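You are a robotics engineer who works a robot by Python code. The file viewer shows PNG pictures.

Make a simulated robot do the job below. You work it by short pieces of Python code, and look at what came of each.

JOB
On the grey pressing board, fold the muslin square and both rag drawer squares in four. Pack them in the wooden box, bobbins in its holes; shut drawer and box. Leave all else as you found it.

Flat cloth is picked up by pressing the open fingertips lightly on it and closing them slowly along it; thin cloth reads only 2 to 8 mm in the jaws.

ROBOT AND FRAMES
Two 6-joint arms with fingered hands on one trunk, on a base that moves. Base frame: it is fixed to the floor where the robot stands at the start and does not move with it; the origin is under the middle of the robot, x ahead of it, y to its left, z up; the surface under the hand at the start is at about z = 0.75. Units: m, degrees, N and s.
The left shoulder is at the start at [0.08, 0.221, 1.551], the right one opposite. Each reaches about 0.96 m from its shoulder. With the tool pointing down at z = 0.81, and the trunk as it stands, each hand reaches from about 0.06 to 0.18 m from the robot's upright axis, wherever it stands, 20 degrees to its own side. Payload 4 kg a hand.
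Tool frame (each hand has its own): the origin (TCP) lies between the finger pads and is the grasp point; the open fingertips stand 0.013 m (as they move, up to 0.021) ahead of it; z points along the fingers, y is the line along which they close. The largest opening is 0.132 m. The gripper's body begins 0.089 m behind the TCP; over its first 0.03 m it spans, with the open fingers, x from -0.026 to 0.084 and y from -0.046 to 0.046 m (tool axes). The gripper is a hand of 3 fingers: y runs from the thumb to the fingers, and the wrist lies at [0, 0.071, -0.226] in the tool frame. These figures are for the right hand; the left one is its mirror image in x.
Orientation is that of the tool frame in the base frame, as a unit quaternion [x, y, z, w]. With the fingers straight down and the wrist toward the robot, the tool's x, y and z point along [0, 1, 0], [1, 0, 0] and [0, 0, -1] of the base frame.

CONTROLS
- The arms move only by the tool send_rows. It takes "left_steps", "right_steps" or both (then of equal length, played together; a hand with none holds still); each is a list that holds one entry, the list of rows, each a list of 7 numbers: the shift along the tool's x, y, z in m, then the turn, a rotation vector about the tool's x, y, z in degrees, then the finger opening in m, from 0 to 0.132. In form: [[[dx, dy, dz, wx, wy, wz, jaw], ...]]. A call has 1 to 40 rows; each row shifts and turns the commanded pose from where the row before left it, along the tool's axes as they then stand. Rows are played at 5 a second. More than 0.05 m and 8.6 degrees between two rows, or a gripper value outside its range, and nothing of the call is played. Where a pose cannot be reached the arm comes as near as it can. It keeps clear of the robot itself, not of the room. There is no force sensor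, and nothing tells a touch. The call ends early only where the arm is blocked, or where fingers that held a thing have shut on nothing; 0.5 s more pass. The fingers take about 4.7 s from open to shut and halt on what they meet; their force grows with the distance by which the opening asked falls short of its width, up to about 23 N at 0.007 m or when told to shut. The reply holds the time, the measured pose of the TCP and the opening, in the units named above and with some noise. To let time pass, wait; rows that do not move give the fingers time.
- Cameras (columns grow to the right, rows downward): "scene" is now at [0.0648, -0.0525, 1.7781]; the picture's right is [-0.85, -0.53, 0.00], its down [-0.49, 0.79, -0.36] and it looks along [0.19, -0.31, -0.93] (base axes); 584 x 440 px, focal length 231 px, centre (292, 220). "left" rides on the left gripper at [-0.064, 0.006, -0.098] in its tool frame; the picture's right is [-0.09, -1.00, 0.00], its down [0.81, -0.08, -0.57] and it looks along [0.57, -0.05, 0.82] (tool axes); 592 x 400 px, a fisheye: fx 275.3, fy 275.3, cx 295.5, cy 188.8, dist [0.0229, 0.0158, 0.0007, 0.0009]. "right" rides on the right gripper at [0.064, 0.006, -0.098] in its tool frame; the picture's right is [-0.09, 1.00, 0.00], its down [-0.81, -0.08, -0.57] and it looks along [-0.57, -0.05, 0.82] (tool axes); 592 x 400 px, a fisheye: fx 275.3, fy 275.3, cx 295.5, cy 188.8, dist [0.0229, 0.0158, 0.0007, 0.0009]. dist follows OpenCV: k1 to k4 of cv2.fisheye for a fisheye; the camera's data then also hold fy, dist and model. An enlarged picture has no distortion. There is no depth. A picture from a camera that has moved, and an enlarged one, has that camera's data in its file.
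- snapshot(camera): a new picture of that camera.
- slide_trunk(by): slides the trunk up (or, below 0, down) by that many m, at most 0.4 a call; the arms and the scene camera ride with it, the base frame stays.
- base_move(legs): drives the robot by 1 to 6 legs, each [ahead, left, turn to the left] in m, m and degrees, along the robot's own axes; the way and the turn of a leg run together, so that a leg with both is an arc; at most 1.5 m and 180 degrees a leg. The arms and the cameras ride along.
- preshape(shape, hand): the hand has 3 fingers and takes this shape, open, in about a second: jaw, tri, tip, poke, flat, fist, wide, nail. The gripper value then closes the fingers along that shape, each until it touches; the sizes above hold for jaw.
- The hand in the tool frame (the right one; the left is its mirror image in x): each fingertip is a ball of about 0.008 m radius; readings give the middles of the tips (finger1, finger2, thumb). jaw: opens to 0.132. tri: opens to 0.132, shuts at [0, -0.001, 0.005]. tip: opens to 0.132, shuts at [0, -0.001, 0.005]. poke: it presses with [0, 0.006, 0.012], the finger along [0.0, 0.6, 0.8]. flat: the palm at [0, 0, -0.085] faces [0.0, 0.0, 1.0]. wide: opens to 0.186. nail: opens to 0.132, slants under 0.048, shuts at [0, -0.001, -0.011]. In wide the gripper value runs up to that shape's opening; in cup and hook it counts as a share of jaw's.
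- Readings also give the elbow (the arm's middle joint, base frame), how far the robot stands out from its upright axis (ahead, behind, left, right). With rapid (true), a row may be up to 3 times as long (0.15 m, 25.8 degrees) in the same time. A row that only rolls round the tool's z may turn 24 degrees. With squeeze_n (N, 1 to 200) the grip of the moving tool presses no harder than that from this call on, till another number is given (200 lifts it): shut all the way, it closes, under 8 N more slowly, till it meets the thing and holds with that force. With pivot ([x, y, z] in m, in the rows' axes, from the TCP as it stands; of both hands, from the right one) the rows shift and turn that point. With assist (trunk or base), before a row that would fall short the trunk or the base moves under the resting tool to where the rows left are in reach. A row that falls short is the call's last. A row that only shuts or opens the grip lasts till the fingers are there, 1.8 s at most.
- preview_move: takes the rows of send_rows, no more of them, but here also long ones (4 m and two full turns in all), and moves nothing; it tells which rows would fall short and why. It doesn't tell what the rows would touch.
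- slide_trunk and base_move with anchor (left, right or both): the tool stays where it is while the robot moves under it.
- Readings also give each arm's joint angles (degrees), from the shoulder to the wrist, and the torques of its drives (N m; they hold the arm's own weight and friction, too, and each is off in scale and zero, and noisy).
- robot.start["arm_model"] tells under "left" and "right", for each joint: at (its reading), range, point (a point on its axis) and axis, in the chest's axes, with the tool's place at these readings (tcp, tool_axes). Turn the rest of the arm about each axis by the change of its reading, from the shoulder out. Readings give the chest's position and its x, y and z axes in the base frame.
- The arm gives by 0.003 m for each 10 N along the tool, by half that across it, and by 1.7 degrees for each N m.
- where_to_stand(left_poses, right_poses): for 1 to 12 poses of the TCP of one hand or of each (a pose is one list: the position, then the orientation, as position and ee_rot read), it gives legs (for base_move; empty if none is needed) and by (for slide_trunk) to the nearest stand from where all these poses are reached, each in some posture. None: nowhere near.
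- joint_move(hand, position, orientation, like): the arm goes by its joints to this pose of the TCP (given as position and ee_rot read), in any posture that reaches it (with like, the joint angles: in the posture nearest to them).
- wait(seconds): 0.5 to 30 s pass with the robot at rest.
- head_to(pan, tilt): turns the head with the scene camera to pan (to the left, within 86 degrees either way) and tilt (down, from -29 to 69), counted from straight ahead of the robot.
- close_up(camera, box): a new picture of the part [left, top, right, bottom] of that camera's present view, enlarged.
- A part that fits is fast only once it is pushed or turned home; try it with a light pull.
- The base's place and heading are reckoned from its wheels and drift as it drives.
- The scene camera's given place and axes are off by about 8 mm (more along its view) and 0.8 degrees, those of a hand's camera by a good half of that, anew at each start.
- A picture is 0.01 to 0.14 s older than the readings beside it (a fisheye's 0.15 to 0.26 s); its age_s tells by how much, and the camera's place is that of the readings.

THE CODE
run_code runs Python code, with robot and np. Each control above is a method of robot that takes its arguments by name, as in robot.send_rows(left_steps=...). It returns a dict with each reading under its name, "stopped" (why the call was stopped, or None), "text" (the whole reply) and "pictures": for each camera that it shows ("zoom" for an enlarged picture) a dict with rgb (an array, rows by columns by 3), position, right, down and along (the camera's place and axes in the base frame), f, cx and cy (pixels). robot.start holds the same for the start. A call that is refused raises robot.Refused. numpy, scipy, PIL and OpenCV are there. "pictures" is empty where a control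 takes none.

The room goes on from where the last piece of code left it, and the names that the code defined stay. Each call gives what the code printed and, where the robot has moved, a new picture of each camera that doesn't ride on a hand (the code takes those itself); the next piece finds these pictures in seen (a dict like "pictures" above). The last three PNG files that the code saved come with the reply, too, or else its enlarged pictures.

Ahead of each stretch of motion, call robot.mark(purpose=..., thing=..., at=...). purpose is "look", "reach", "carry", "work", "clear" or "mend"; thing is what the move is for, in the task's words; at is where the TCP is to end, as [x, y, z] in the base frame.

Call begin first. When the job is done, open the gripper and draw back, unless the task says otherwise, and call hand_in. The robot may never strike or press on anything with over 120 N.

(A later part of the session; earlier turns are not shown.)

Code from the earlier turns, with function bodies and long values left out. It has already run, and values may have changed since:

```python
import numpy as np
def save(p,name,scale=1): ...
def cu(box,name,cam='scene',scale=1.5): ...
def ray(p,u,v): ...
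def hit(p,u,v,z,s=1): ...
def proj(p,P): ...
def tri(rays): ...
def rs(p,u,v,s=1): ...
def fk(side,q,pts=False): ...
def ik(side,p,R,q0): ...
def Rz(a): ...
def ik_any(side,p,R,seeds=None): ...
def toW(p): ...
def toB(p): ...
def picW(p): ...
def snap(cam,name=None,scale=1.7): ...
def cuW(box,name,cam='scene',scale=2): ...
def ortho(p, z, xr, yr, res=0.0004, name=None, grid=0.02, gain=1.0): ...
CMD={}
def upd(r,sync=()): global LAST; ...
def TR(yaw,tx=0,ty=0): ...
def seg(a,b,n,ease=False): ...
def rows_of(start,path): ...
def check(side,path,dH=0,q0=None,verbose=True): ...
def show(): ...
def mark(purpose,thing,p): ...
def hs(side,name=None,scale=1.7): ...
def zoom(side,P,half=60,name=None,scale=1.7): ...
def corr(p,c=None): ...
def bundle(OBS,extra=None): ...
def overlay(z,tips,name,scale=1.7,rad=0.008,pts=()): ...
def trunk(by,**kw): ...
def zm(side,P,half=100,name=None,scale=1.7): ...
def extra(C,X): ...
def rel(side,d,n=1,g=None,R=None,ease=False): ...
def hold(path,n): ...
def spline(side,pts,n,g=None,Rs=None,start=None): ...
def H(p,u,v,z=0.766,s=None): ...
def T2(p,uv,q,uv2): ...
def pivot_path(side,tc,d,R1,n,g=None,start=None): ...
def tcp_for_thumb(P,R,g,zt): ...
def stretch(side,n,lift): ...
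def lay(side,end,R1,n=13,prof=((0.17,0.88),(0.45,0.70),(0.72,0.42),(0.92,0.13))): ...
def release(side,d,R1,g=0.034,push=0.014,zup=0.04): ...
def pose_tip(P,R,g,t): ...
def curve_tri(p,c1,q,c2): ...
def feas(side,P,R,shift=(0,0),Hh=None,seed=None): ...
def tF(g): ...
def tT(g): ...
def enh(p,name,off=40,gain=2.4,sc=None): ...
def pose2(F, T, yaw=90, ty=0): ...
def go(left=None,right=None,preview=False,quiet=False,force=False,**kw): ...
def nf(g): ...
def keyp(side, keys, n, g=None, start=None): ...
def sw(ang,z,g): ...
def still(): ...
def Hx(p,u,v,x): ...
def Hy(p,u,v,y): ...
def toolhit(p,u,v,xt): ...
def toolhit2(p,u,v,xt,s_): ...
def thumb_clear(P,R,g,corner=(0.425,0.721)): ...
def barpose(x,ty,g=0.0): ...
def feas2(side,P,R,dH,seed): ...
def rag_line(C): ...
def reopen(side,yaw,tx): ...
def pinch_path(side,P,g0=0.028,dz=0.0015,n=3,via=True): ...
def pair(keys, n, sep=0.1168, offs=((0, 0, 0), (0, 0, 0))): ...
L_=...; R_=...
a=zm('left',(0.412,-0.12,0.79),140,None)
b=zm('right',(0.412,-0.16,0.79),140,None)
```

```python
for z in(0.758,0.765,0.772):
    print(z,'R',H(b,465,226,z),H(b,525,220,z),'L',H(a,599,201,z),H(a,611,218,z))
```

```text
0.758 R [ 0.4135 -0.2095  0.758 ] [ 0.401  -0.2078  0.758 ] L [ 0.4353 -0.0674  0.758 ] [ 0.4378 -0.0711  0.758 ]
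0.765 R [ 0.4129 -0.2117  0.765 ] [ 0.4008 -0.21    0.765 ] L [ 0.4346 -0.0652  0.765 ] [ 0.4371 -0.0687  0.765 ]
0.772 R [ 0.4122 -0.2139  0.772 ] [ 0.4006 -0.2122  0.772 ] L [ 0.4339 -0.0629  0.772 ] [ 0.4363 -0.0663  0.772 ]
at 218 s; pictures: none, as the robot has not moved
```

```python
L_,R_=pair([(None,-3,171.5,0),((0.445,-0.141,0.820),-3,171.5,2),((0.48,-0.143,0.808),-3,171.3,6),((0.51,-0.1445,0.794),-3,171,10),((0.531,-0.1455,0.785),-3,171,12)],11)
def release_f(c,yaw,tx,ty0):
    F=c[0]+c[1]@tF(0.0); out=[c]
    for i,g in enumerate([0.012,0.018,0.024,0.030,0.036]):
        out.append(pose_tip(F+[0.0004*i,0,0],TR(yaw,tx,ty0*(1-(i+1)/5)),g,tF(g)))
    e=out[-1]; out+=[(e[0]+[0,0,dz],e[1],e[2]) for dz in(0.008,0.02,0.028,0.03)]
    return out
L_+=release_f(L_[-1],-188,-0.5,12); R_+=release_f(R_[-1],171,0.5,12)
_=check('left',L_);_=check('right',R_)
mark('work','green rag square',(0.531,-0.1455,0.785))
go(L_,R_)
still()
a=zm('left',(0.51,-0.12,0.765),130,None); enh(a,'a.png',0,1.8)
b=zm('right',(0.51,-0.17,0.765),130,None); enh(b,'b.png',0,1.8)
```

```text
left ik err 0.0000 min [ -46.    3.    0.   69.  -24.  -72. -151.] max [ -34.   22.    0.  101.  -11.  -57. -140.] end [ -36.   18.    0.   79.  -20.  -62. -148.]
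right ik err 0.0000 min [  -7.  -16.    0.   91.  -11.  -71. -167.] max [  -4.    7.    0.  120.   -8.  -58. -163.] end [  -4.    2.    0.  100.   -9.  -63. -166.]
t 223.4
left p [ 0.552  -0.0902  0.8165] d(mm) [-0.6 -0.5 -0.3] rot [ 0.  -0.   0.1] g 0.0356 tips [[-0.0123, 0.026, 0.0053], [0.0126, 0.0264, 0.0043], [0.0008, -0.0269, 0.0036]]
right p [ 0.5467 -0.2077  0.8165] d(mm) [ 0.3 -1.  -0.2] rot [0.1 0.2 0.2] g 0.0356 tips [[0.0123, 0.0256, 0.0055], [-0.0122, 0.0261, 0.0054], [-0.0004, -0.0274, 0.0036]]
at 223 s; pictures: scene, a.png, b.png
```

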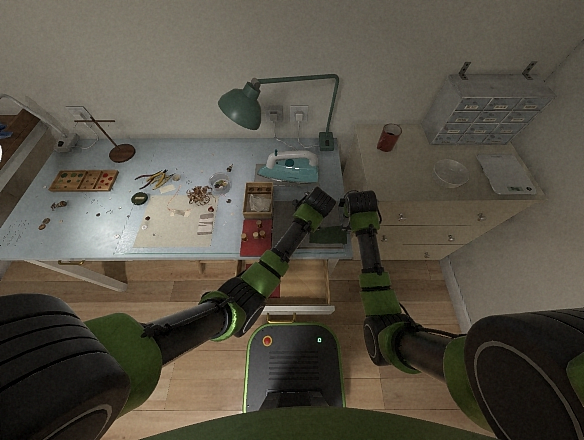

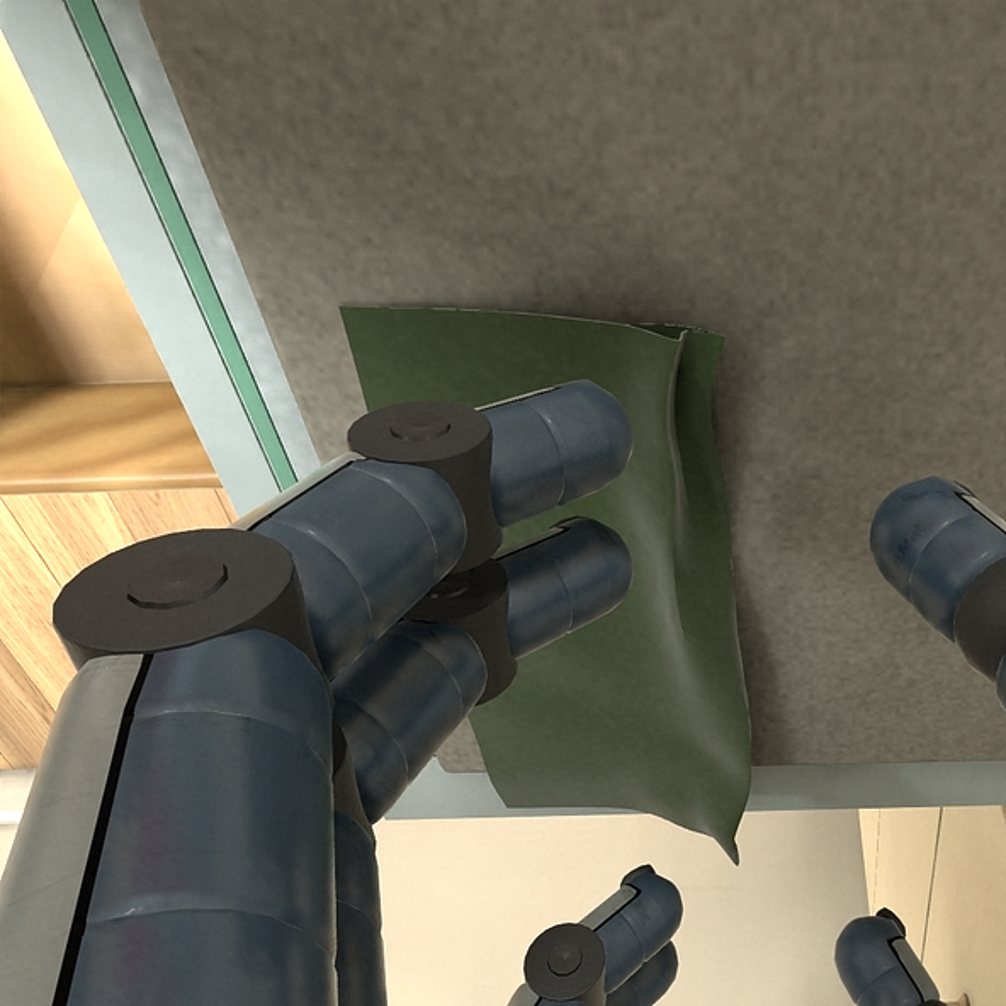

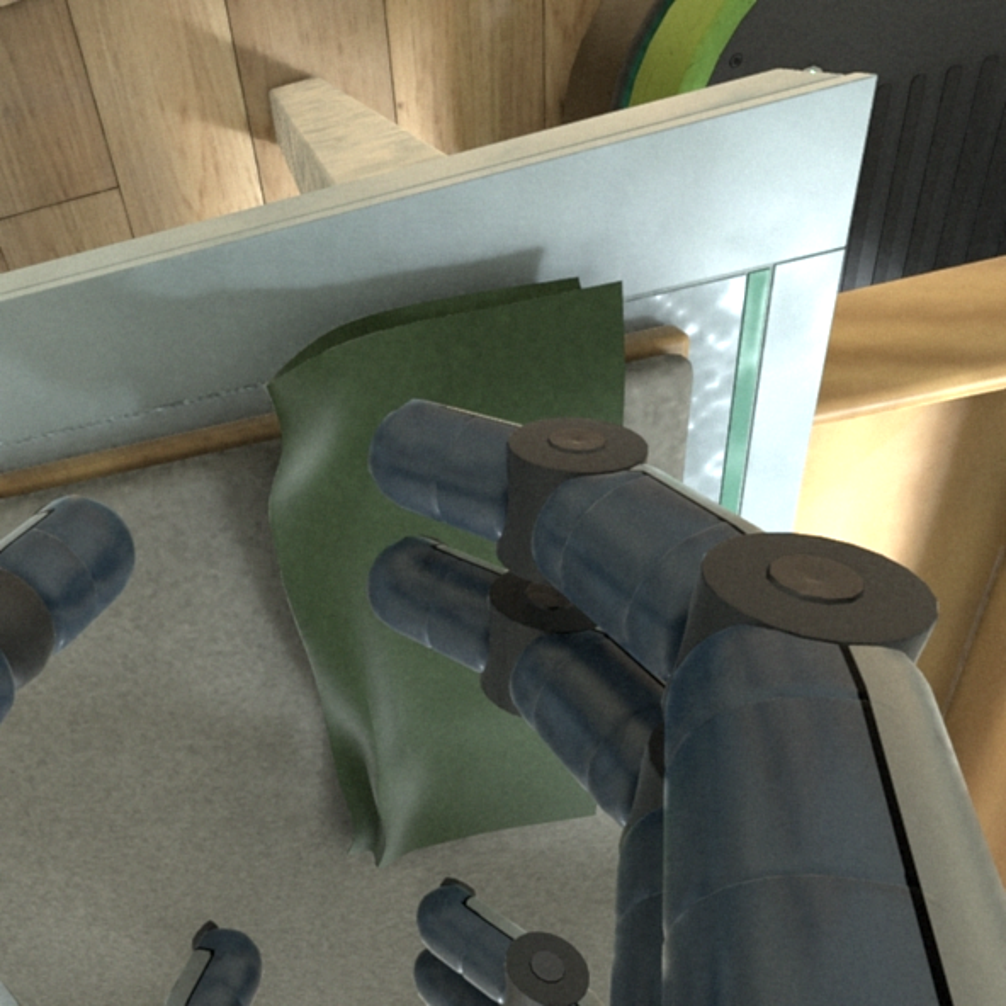

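```python
print('upper R corner',T2(a,(507,806),b,(622,283)),'spine R',T2(a,(737,864),b,(268,386)),'L corner',T2(a,(340,306),b,(595,815)),'pleat L',T2(a,(683,333),b,(380,865)),'spine L',T2(a,(727,337),b,(350,848)))
for z in(0.758,0.764):
    print(z,'lower R corner',H(b,578,277,z),'lower mid',H(b,420,299,z),'upper mid',H(b,420,319,z+0.002))
print('wood',H(b,150,454,0.758),H(b,660,326,0.758),'pad',H(b,150,470,0.763))
o2=ortho(corr(b),0.764,(0.44,0.58),(-0.24,-0.05),0.0002,'o2.png',0.01,2.0)
```

```text
upper R corner (array([ 0.4736, -0.2153,  0.7626]), 0.5) spine R (array([ 0.5399, -0.2194,  0.781 ]), 0.2) L corner (array([ 0.4782, -0.0691,  0.7662]), 0.6) pleat L (array([ 0.5399, -0.0738,  0.7749]), 0.1) spine L (array([ 0.5472, -0.0767,  0.77  ]), 0.1)
0.758 lower R corner [ 0.4803 -0.2169  0.758 ] lower mid [ 0.5093 -0.2201  0.758 ] upper mid [ 0.5101 -0.2171  0.76  ]
0.764 lower R corner [ 0.4823 -0.2189  0.764 ] lower mid [ 0.5103 -0.2221  0.764 ] upper mid [ 0.511  -0.2192  0.766 ]
wood [ 0.5686 -0.202   0.758 ] [ 0.465  -0.2035  0.758 ] pad [ 0.5687 -0.2007  0.763 ]
at 223 s; pictures: o2.png
```

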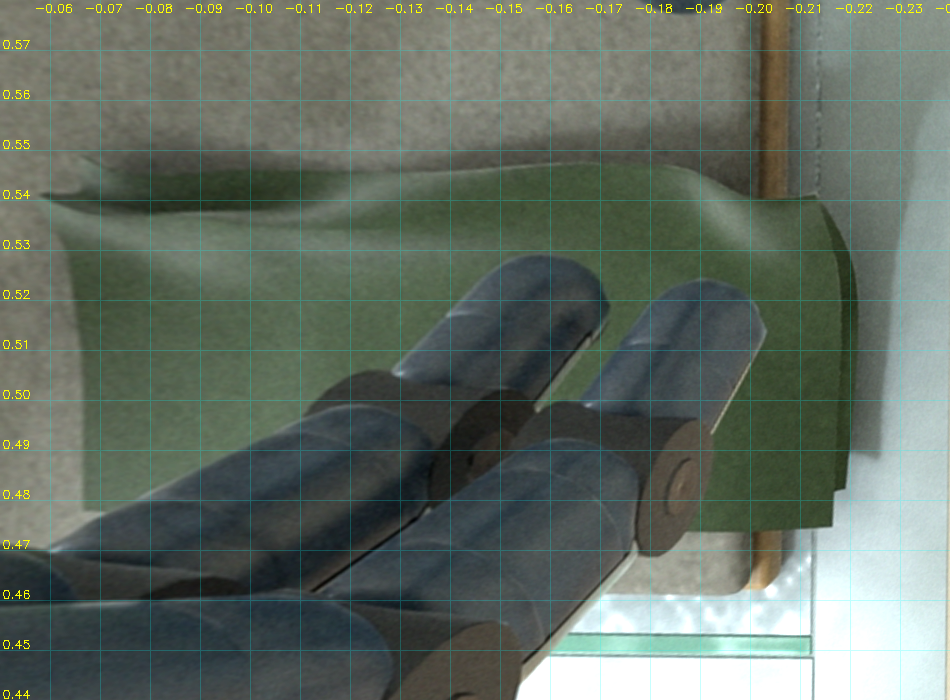

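```python
ea=[(507,806),(560,807),(620,808),(660,816),(700,830),(722,843),(737,864)]
for nm,eb in(('upper',[(622,283),(560,291),(480,306),(420,319),(360,338),(310,360),(268,386)]),('lower',[(578,277),(500,286),(420,299),(360,317),(310,345),(268,386)])):
    print(nm)
    for uv in ea[1:-1]:
        best=None
        for i in range(len(eb)-1):
            for t in np.linspace(0,1,21):
                q=np.array(eb[i])*(1-t)+np.array(eb[i+1])*t; X,e=T2(a,uv,b,q)
                if best is None or e<best[1]: best=(X,e)
        print('  ',best)
```

```text
upper
   (array([ 0.488 , -0.2169,  0.7624]), 0.1)
   (array([ 0.5054, -0.2178,  0.7626]), 0.0)
   (array([ 0.5171, -0.2185,  0.7653]), 0.1)
   (array([ 0.5288, -0.2188,  0.7702]), 0.1)
   (array([ 0.5354, -0.2187,  0.7747]), 0.0)
lower
   (array([ 0.4875, -0.2187,  0.7609]), 0.0)
   (array([ 0.5046, -0.2205,  0.7605]), 0.0)
   (array([ 0.5167, -0.2215,  0.763 ]), 0.1)
   (array([ 0.5286, -0.2211,  0.7685]), 0.0)
   (array([ 0.5351, -0.22  ,  0.7738]), 0.1)
at 223 s; pictures: none, as the robot has not moved
```

```python
def scoop(X,yF,yE,zF=0.7743):
    keys=[((yF+0.001,0.790),(yE-0.019,0.778)),((yF,0.779),(yE-0.016,0.7655)),((yF,zF+0.0002),(yE-0.014,0.7612)),((yF,zF),(yE-0.0095,0.7606)),((yF,zF),(yE-0.0052,0.7604)),
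          ((yF,zF),(yE-0.0045,0.7648)),((yF,zF),(yE-0.0035,0.7693)),((yF,zF),(yE-0.0015,0.7735)),((yF,zF),(yE+0.002,0.7765)),((yF,zF),((yE+0.002+yF-0.017)/2,0.7765)),((yF,zF),(yF-0.017,0.7748))]
    P=[]
    for F,T in keys:
        p,tx=pose2((X,)+F,(X,)+T); P.append(p); print(np.round(p[0],4),round(tx,1),round(p[2],4))
    return P
P=scoop(0.515,-0.194,-0.2215)
tx0=np.degrees(np.arcsin(P[0][1][2,1]))
R_=keyp('right',[(None,171,0.5,0),((0.527,-0.216,0.818),125,8,0),((0.516,-0.217,0.803),96,14,0),(P[0][0],90,tx0,0)],13,g=P[0][2])+P[1:]+[P[-1]]
L_=keyp('left',[(None,-188,-0.5,0),((0.54,-0.05,0.838),-185,0,0),((0.505,0.16,0.852),-178,0,0)],11)
_=check('left',L_);_=check('right',R_)
mark('reach','green rag square',P[-1][0])
go(L_,R_)
still()
a=zm('left',(0.51,-0.17,0.77),45,'a.png')
b=zm('right',(0.515,-0.203,0.775),90,None); enh(b,'b.png',0,2.0)
```

```text
[ 0.515  -0.2175  0.7885] 15.3 0.032
[ 0.515  -0.2167  0.7767] 18.5 0.0285
[ 0.515  -0.2157  0.7723] 19.1 0.0266
[ 0.515  -0.2137  0.7718] 21.8 0.0224
[ 0.515  -0.2118  0.7716] 24.6 0.0185
[ 0.515  -0.2109  0.774 ] 18.3 0.0164
[ 0.515  -0.2099  0.7763] 11.0 0.0144
[ 0.515  -0.2083  0.7784] 3.6 0.012
[ 0.515  -0.206   0.7799] -2.7 0.0086
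[ 0.515  -0.2039  0.7799] -3.2 0.0043
[ 0.515  -0.2021  0.7791] 1.7 0
left ik err 0.0000 min [ -35.   -3.    0.   84.  -20.  -72. -168.] max [ -10.   16.    0.  111.   -8.  -65. -148.] end [ -10.   -3.    0.  111.   -8.  -69. -168.]
right ik err 0.0000 min [ -13.    2.    0.   84.  -43. -102. -157.] max [  2.  10.   0. 101. -13. -65. -83.] end [ -11.    9.    0.   86.  -38. -101.  -84.]
t 228.6
left p [0.5047 0.1602 0.8519] d(mm) [-0.3  0.2 -0.1] rot [-0.2 -0.  -0.1] g 0.0356 tips [[-0.0123, 0.026, 0.0053], [0.0126, 0.0264, 0.0043], [0.0008, -0.0269, 0.0036]]
right p [ 0.5146 -0.2027  0.7796] d(mm) [-0.4 -0.6  0.5] rot [ 0.   0.1 -0.2] g 0.0087 tips [[0.0122, 0.0069, 0.0018], [-0.0117, 0.0072, 0.0028], [-0.0007, -0.0038, -0.0011]]
at 229 s; pictures: scene, a.png, b.png
```

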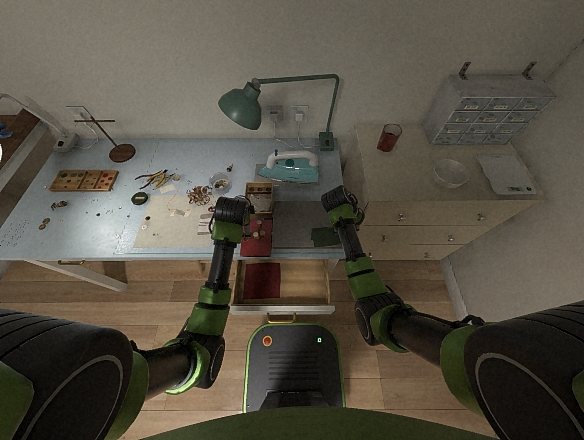

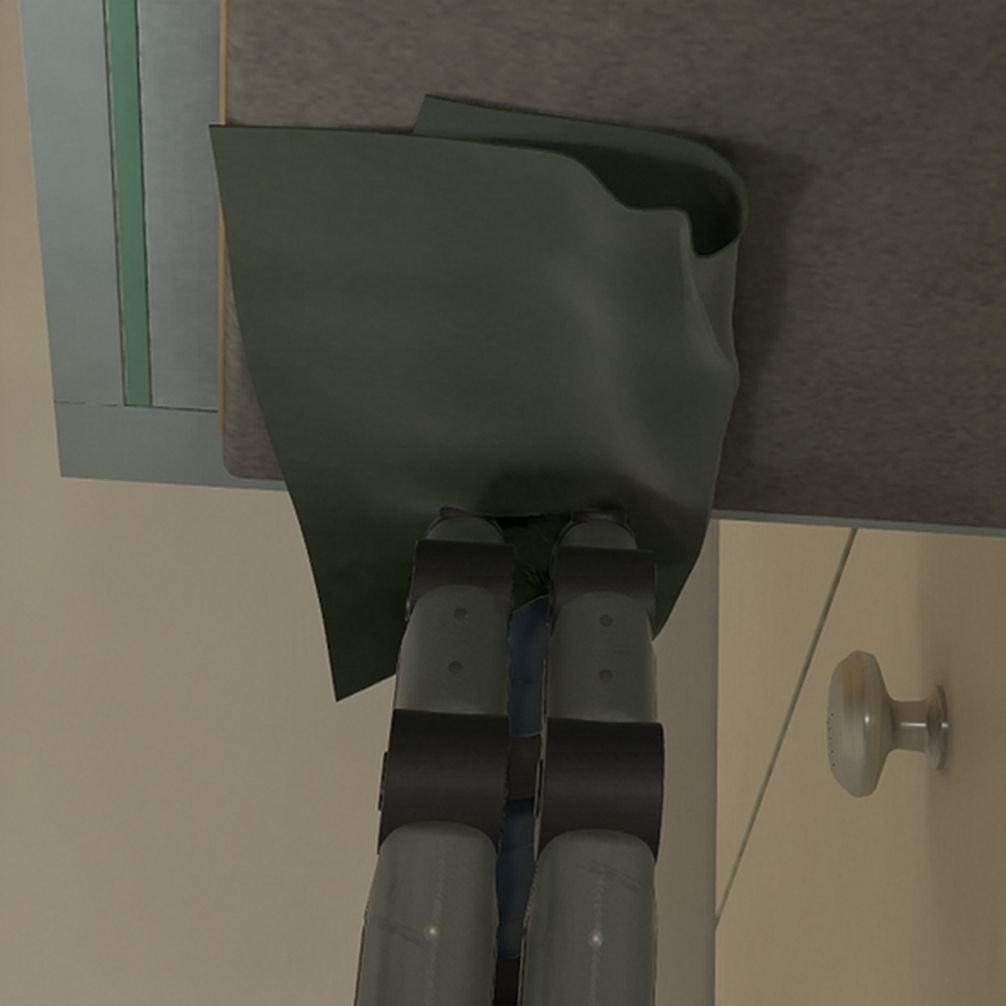

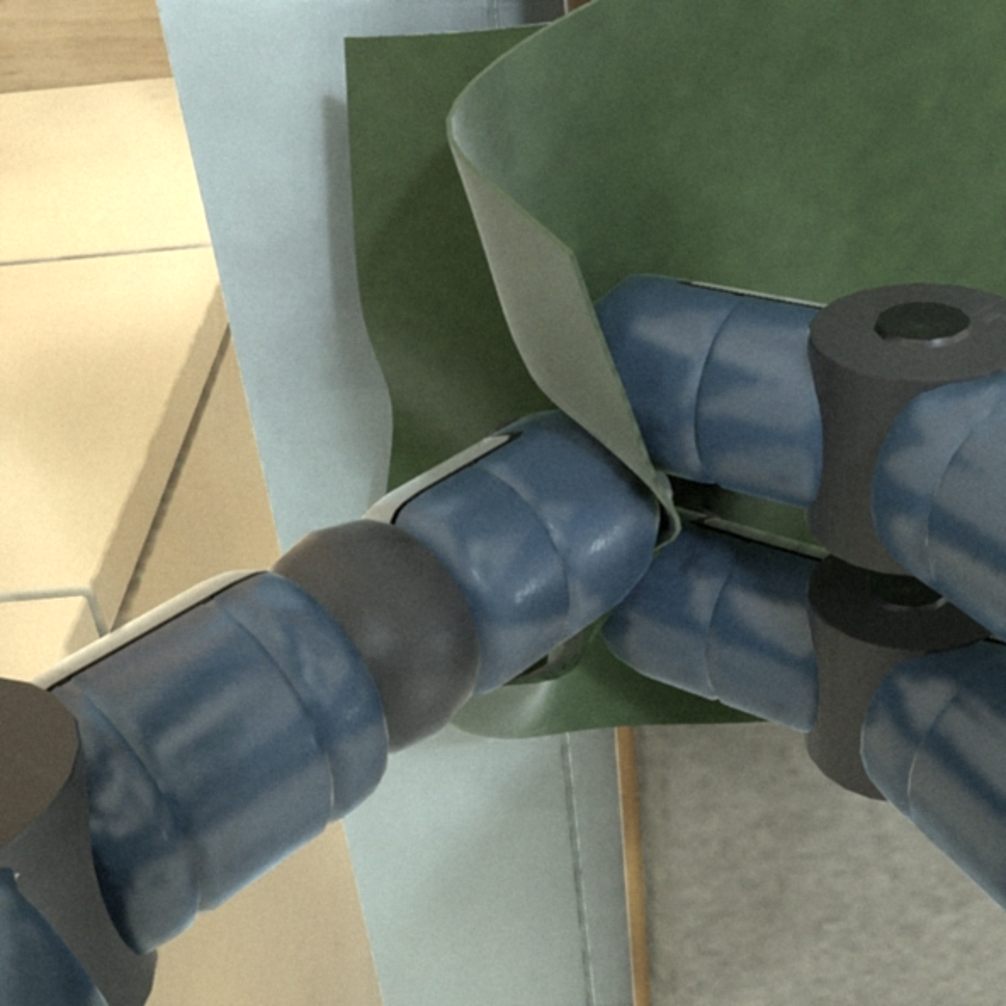

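```python
b2=zm('right',(0.50,-0.15,0.77),170,None); enh(b2,'b.png',0,2.0)
s=zoom('scene',(0.51,-0.14,0.77),24,None); enh(s,'s.png',0,2.0)
print('UL',H(a,209,125,0.766),'LL',H(a,427,95,0.765),'spine',H(a,745,200,0.772))
```

```text
UL [ 0.459  -0.0864  0.766 ] LL [ 0.4903 -0.0764  0.765 ] spine [ 0.5381 -0.0861  0.772 ]
at 229 s; pictures: b.png, s.png
```

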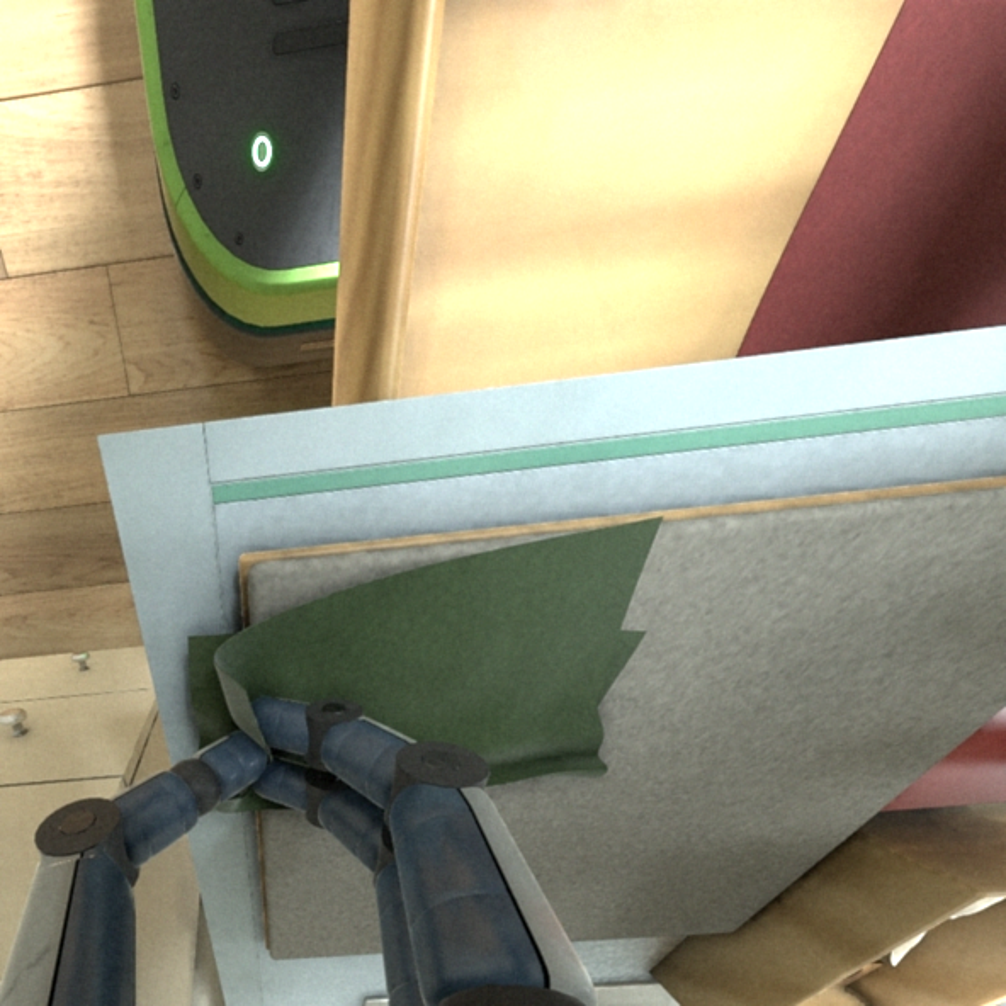

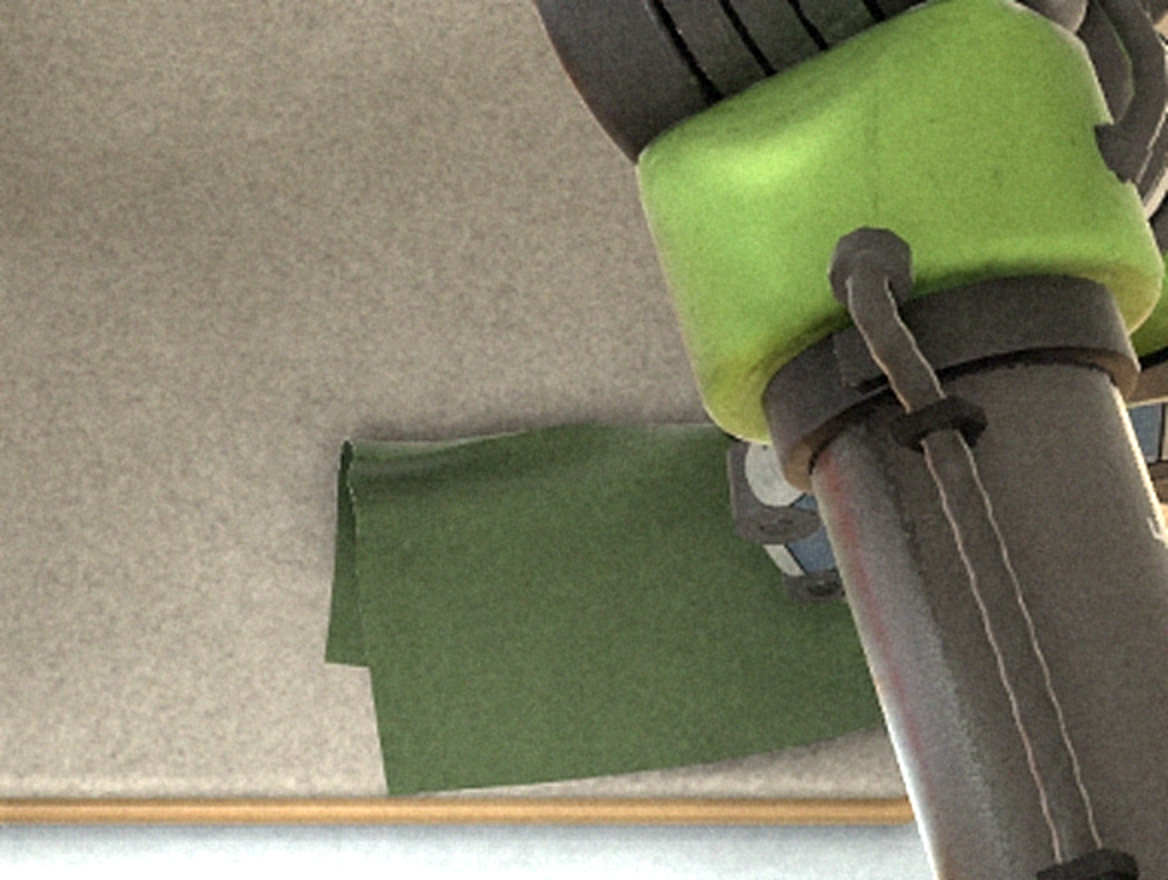

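```python
print(corr(b)['position'])
for z in(0.752,0.756,0.760): print(z,'corner',H(b,345,37,z),'edge',H(b,365,340,z),H(b,389,470,z))
print('shadow',H(b,325,97,0.75),H(b,340,300,0.75))
print('spine R',H(b,455,725,0.768),H(b,455,725,0.776),'UR',T2(b,(573,251),a,(337,701)))
print('UL',T2(a,(209,125),b2,(662,517)),'LL',T2(a,(427,95),b2,(645,631)))
b3=zm('right',(0.52,-0.212,0.765),50,None); enh(b3,'b.png',0,2.0)
```

```text
[ 0.4484 -0.2027  0.8815]
0.752 corner [ 0.4783 -0.2197  0.752 ] edge [ 0.507  -0.2227  0.752 ] [ 0.5219 -0.2227  0.752 ]
0.756 corner [ 0.4774 -0.2191  0.756 ] edge [ 0.5052 -0.2221  0.756 ] [ 0.5197 -0.2221  0.756 ]
0.76 corner [ 0.4765 -0.2186  0.76  ] edge [ 0.5034 -0.2215  0.76  ] [ 0.5174 -0.2215  0.76  ]
shadow [ 0.4838 -0.2226  0.75  ] [ 0.5034 -0.2248  0.75  ]
spine R [ 0.5439 -0.2182  0.768 ] [ 0.5372 -0.2171  0.776 ] UR (array([ 0.4835, -0.2021,  0.7965]), 1.1)
UL (array([ 0.4586, -0.0868,  0.7657]), 0.3) LL (array([ 0.4896, -0.0751,  0.7656]), 0.8)
at 229 s; pictures: b.png
```

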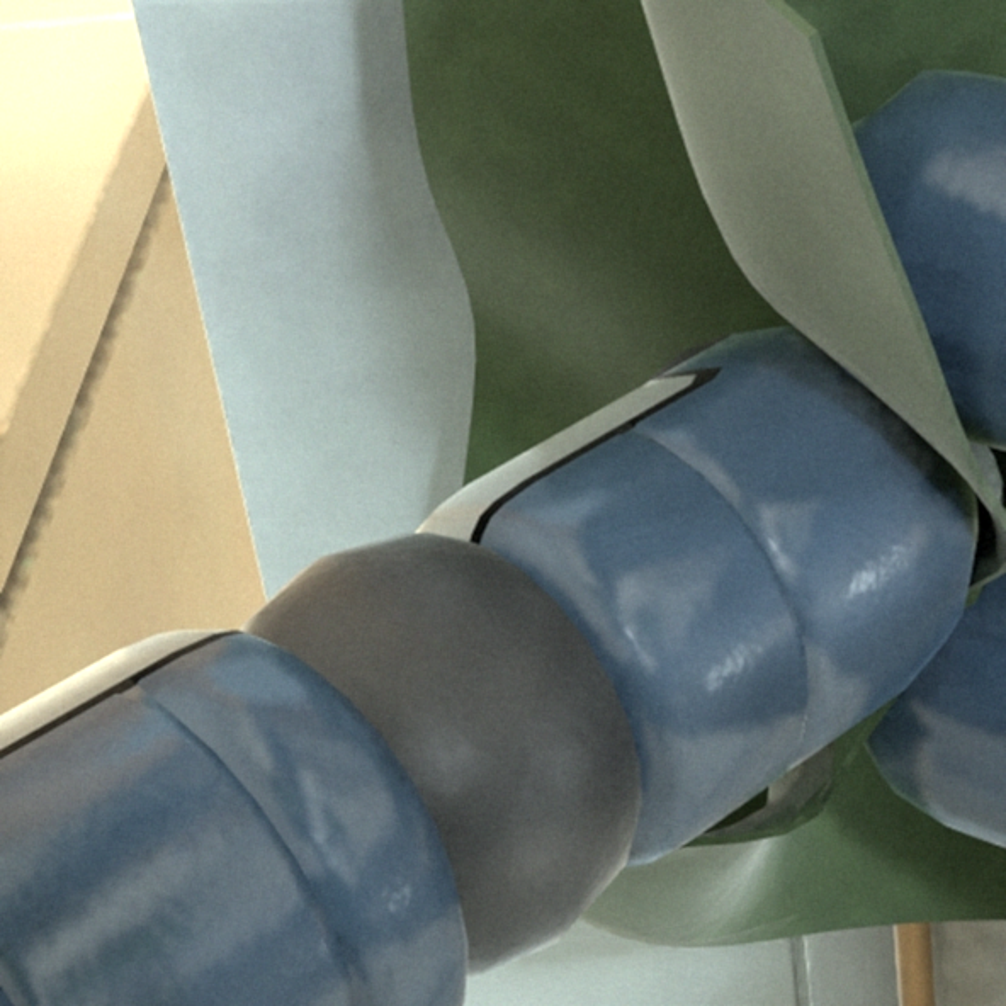

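```python
F=CMD['right'][0]+CMD['right'][1]@tF(0)
R_=[]
for g,tx,dz,dy in[(0.012,0,0.002,0),(0.018,0,0.004,0),(0.024,1,0.007,-0.002),(0.030,3,0.011,-0.006),(0.034,7,0.018,-0.010),(0.034,12,0.028,-0.012),(0.034,17,0.037,-0.012),(0.034,20,0.042,-0.012)]:
    R_.append(pose_tip(F+[0,dy,dz],TR(90,tx),g,tF(g)))
gl=0.036
pL=pose_tip((0.497,-0.100,0.797),TR(-178,0,9),gl,tT(gl))
L_=keyp('left',[(None,-178,0,0),((0.485,0.0,0.84),-178,0,4),(pL[0]+[0,0.02,0.012],-178,0,8),(pL[0],-178,0,9)],14,g=gl); L_.append(L_[-1])
_=check('left',L_);_=check('right',R_)
mark('mend','green rag square',pL[0])
go(L_,R_)
still()
a=zm('left',(0.505,-0.12,0.765),120,None); enh(a,'a.png',0,2.0)
b=zm('right',(0.51,-0.18,0.765),130,None); enh(b,'b.png',0,2.0)
```

```text
left ik err 0.0000 min [ -42.   -2.    0.   83.  -22.  -78. -165.] max [ -13.   15.    0.  111.  -10.  -70. -135.] end [ -42.   15.    0.   83.  -22.  -76. -135.]
right ik err 0.0000 min [ -11.    8.    0.   86.  -40. -101.  -96.] max [   2.    9.    0.   94.  -20. -100.  -84.] end [   2.    8.    0.   94.  -20. -100.  -96.]
t 231.9
left p [ 0.4704 -0.1016  0.8052] d(mm) [-0.6 -0.7  0. ] rot [ 0.4 -0.1  0. ] g 0.0356 tips [[-0.0123, 0.026, 0.0053], [0.0126, 0.0264, 0.0043], [0.0008, -0.0269, 0.0036]]
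right p [ 0.5148 -0.2326  0.8125] d(mm) [-0.2 -1.4  0.1] rot [-0.1  0.  -0.1] g 0.0336 tips [[0.0117, 0.0258, 0.0052], [-0.0118, 0.0256, 0.0048], [-0.0002, -0.0264, 0.004]]
at 232 s; pictures: scene, a.png, b.png
```

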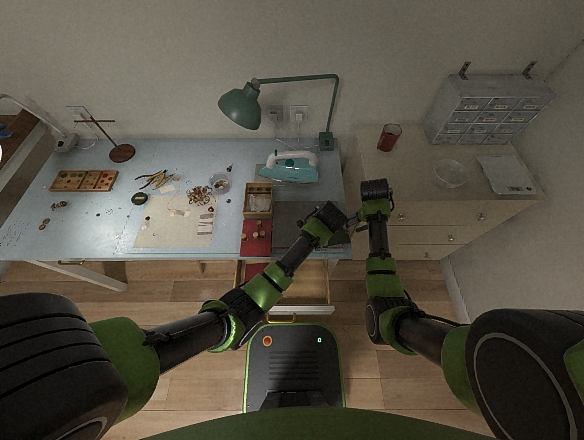

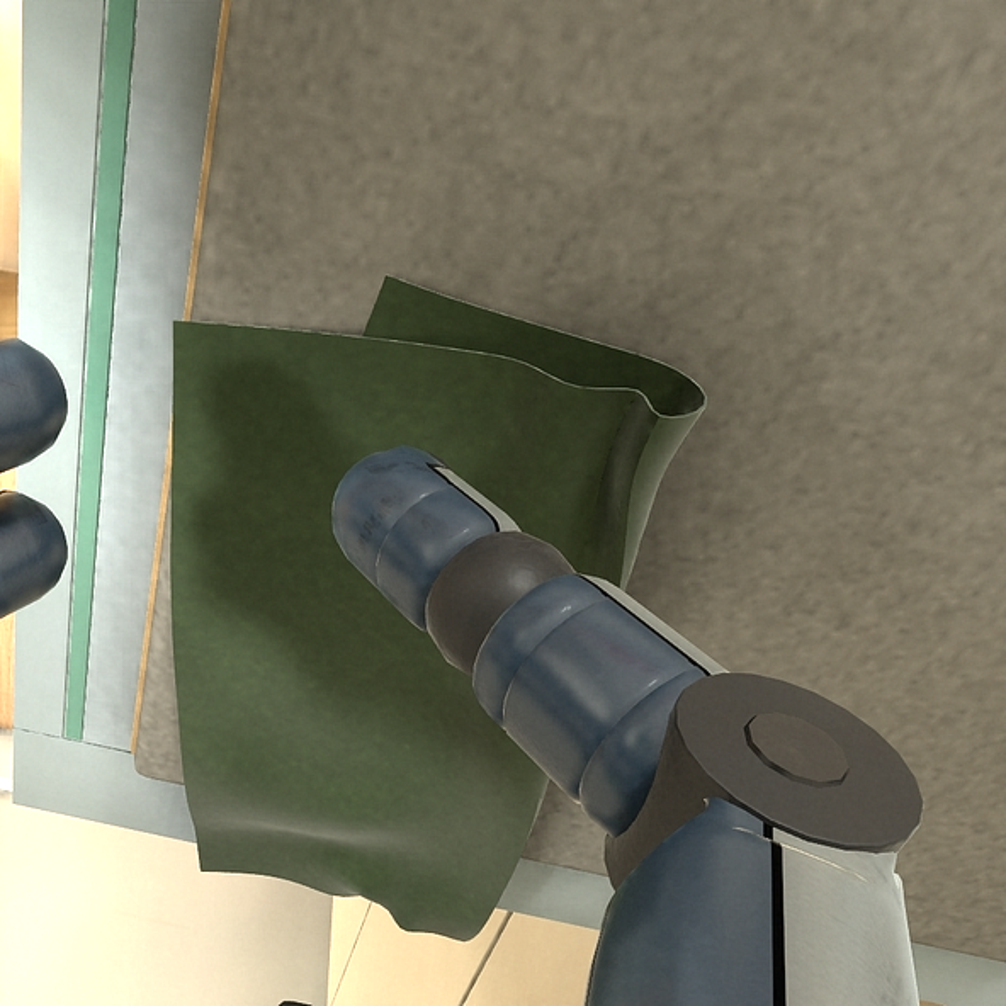

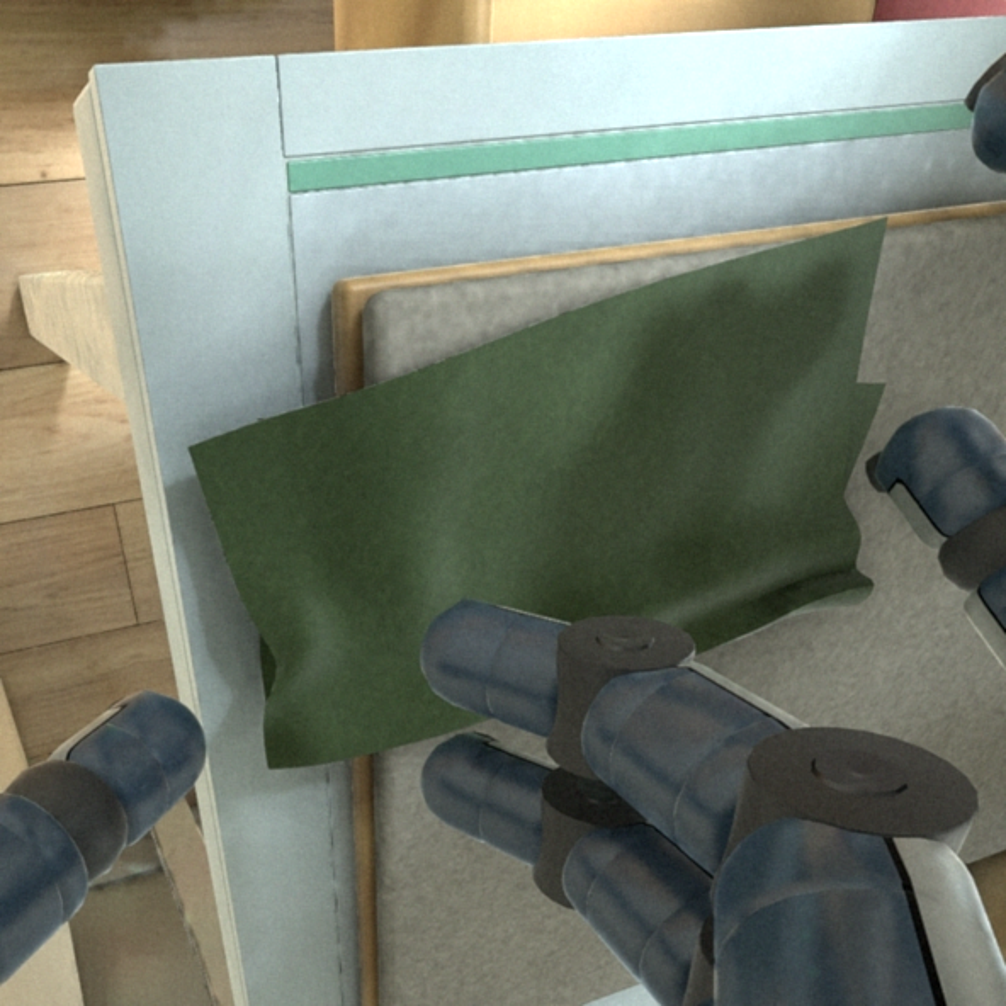

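```python
UL=T2(a,(173,321),b,(887,217));LLc=T2(a,(386,276),b,(885,383)); print('UL',UL,'LL',LLc,'UR',T2(a,(201,871),b,(188,448)),'SR',T2(a,(470,941),b,(268,768)),'LR',H(b,259,418,0.76),'SL',T2(a,(706,400),b,(873,590)))
```

```text
UL (array([ 0.4576, -0.0907,  0.7675]), 0.3) LL (array([ 0.4884, -0.078 ,  0.7674]), 0.2) UR (array([ 0.4778, -0.2331,  0.7614]), 0.6) SR (array([ 0.543 , -0.2279,  0.7682]), 0.6) LR [ 0.4747 -0.2191  0.76  ] SL (array([ 0.5313, -0.0817,  0.7826]), 1.4)
at 232 s; pictures: none, as the robot has not moved
```

```python
Rl=TR(-178,0,9)
def th_(p,g=0.036): return pose_tip(p,Rl,g,tT(g))
p0=th_((0.498,-0.0805,0.787)); p1=th_((0.498,-0.0805,0.7738)); p2=th_((0.490,-0.0695,0.7738),0.039); p3=th_((0.490,-0.072,0.787),0.039); p4=th_((0.490,-0.088,0.791),0.039)
L_=seg(CMD['left'],p0,3)+seg(p0,p1,3,True)+seg(p1,p2,4,True)+seg(p2,p3,2)+seg(p3,p4,2)+[p4]
go(L_,None)
still()
a=zm('left',(0.505,-0.12,0.765),120,None); enh(a,'a.png',0,2.0)
b=zm('right',(0.51,-0.17,0.765),135,None); enh(b,'b.png',0,2.0)
```

```text
t 235.2
left p [ 0.462  -0.0898  0.7998] d(mm) [-0.5 -0.8  0.4] rot [-0.   0.1 -0.1] g 0.0375 tips [[-0.0114, 0.0274, 0.0051], [0.0126, 0.0269, 0.0053], [-0.0001, -0.0292, 0.0046]]
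right p [ 0.5147 -0.2324  0.8126] d(mm) [-0.3 -1.2  0.2] rot [-0.1  0.  -0.1] g 0.0336 tips [[0.0117, 0.0258, 0.0052], [-0.0118, 0.0256, 0.0048], [-0.0002, -0.0264, 0.004]]
at 235 s; pictures: scene, a.png, b.png
```

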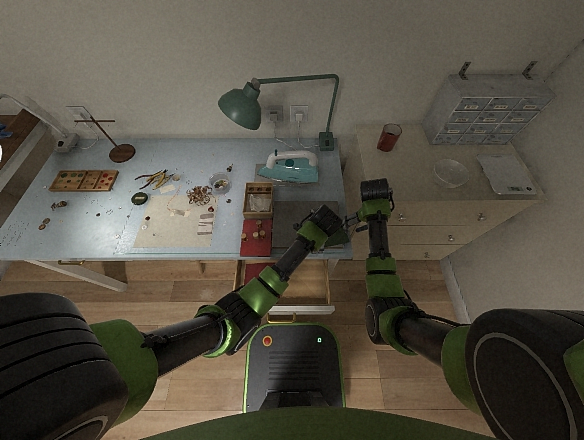

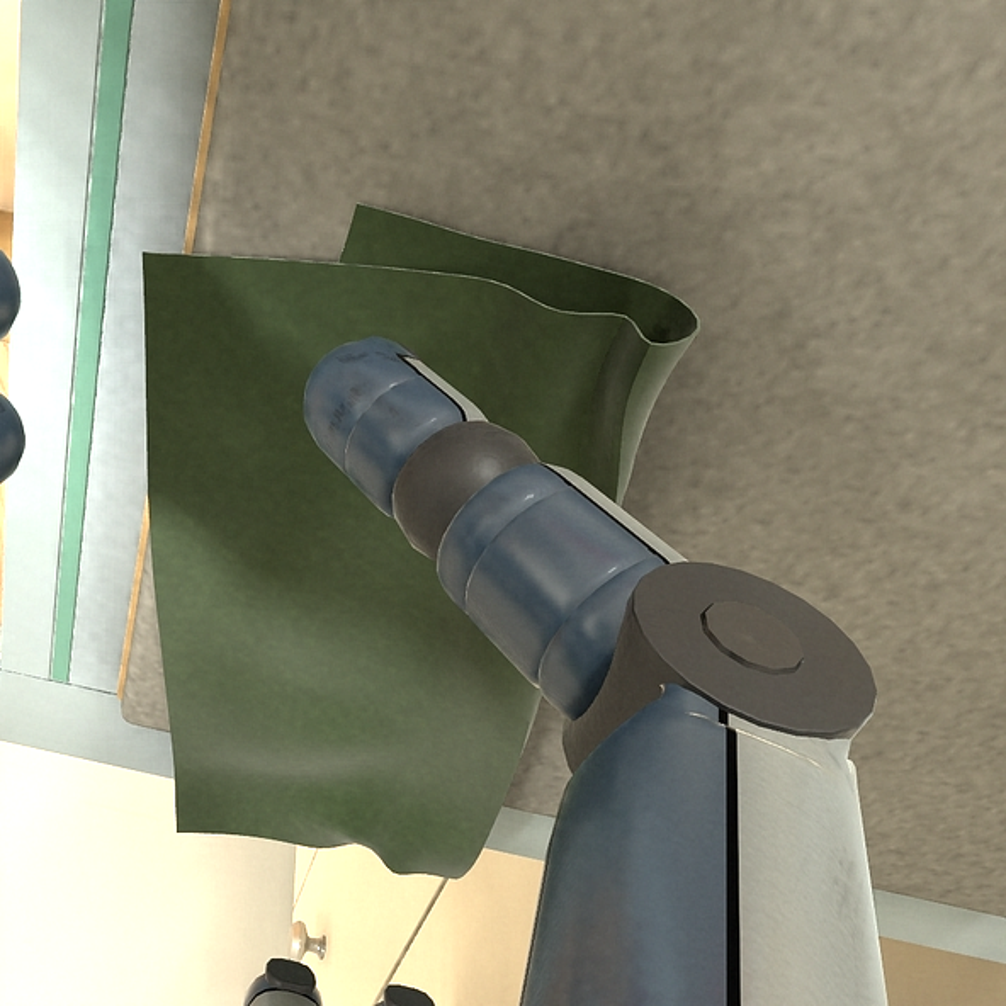

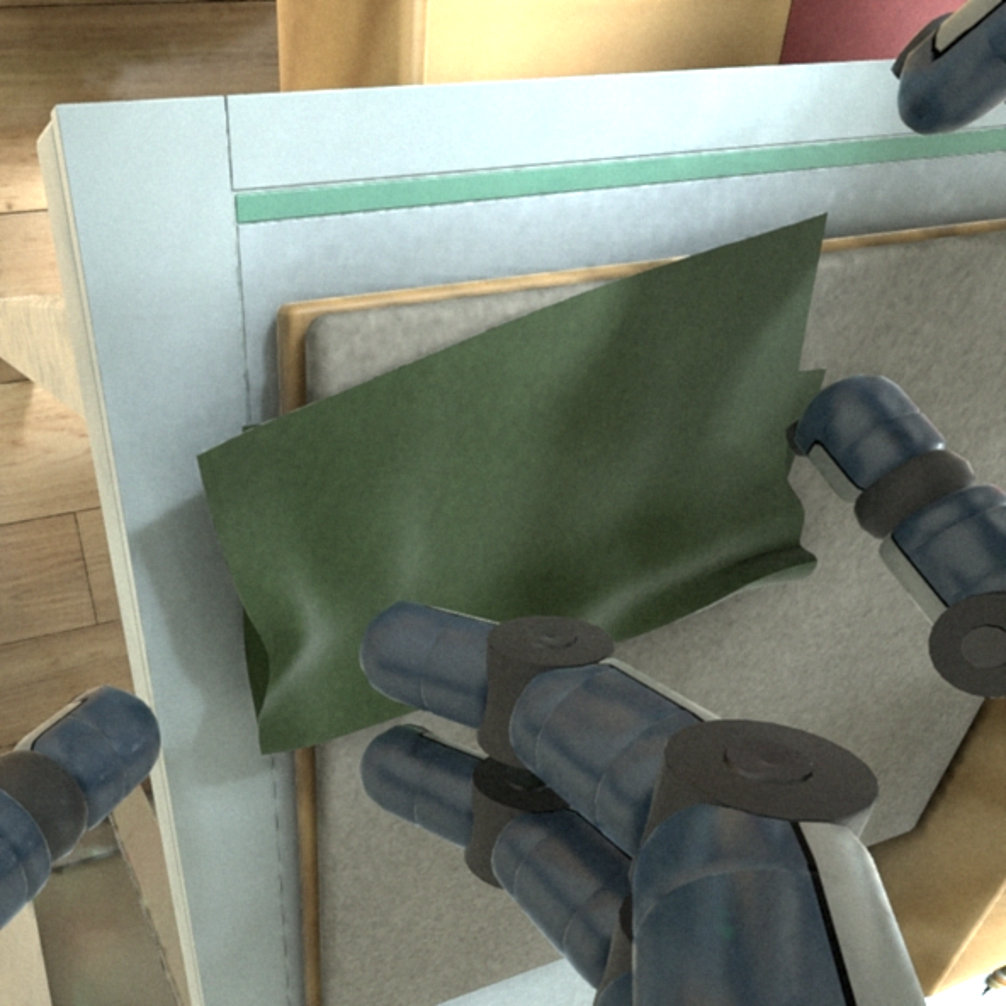

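```python
UL=T2(a,(142,252),b,(827,213))[0];LLc=T2(a,(357,204),b,(823,369))[0]; UR=T2(a,(177,832),b,(197,456))[0]; LR=H(b,243,426,0.763)
print(UL,LLc,UR,LR,'SR',T2(a,(459,877),b,(261,753)),'lower mid',H(b,245,640,0.764))
def ang(v): return np.arctan2(v[1],v[0])
dth=ang(LR-LLc)-ang(UR-UL); Rm=np.array([[np.cos(dth),-np.sin(dth)],[np.sin(dth),np.cos(dth)]])
Pp=np.array([0.490,-0.092]); P2=LLc[:2]+Rm@(Pp-UL[:2]); print(np.degrees(dth),P2,P2-Pp)
```

```text
[ 0.4522 -0.083   0.7671] [ 0.4829 -0.0695  0.7666] [ 0.4763 -0.2259  0.7738] [ 0.474  -0.2131  0.763 ] SR (array([ 0.5417, -0.2189,  0.7736]), 1.0) lower mid [ 0.5169 -0.2171  0.764 ]
-13.08651321993648 [ 0.5177 -0.0868] [0.0277 0.0052]
at 235 s; pictures: none, as the robot has not moved
```

```python
p0=th_((0.490,-0.092,0.785),0.039); p1=th_((0.490,-0.092,0.7745),0.039); p2=th_((0.5185,-0.0866,0.7745),0.042); p3=th_((0.5185,-0.0866,0.790),0.042); p4=th_((0.517,-0.075,0.808),0.042)
L_=seg(CMD['left'],p0,1)+seg(p0,p1,2,True)+seg(p1,p2,7,True)+seg(p2,p3,2)+seg(p3,p4,2)+[p4]
go(L_,None)
still()
a=zm('left',(0.51,-0.12,0.765),120,None); enh(a,'a.png',0,2.0)
b=zm('right',(0.51,-0.17,0.765),135,None); enh(b,'b.png',0,2.0)
```

```text
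t 238.6
left p [ 0.4877 -0.0761  0.817 ] d(mm) [-0.3 -0.1  0.4] rot [-0.   0.1 -0.1] g 0.042 tips [[-0.0118, 0.029, 0.0053], [0.0127, 0.0286, 0.0053], [0.0002, -0.0294, 0.0054]]
right p [ 0.5147 -0.2323  0.8127] d(mm) [-0.3 -1.1  0.3] rot [-0.1  0.  -0.1] g 0.0336 tips [[0.0117, 0.0258, 0.0052], [-0.0118, 0.0256, 0.0048], [-0.0002, -0.0264, 0.004]]
at 239 s; pictures: scene, a.png, b.png
```

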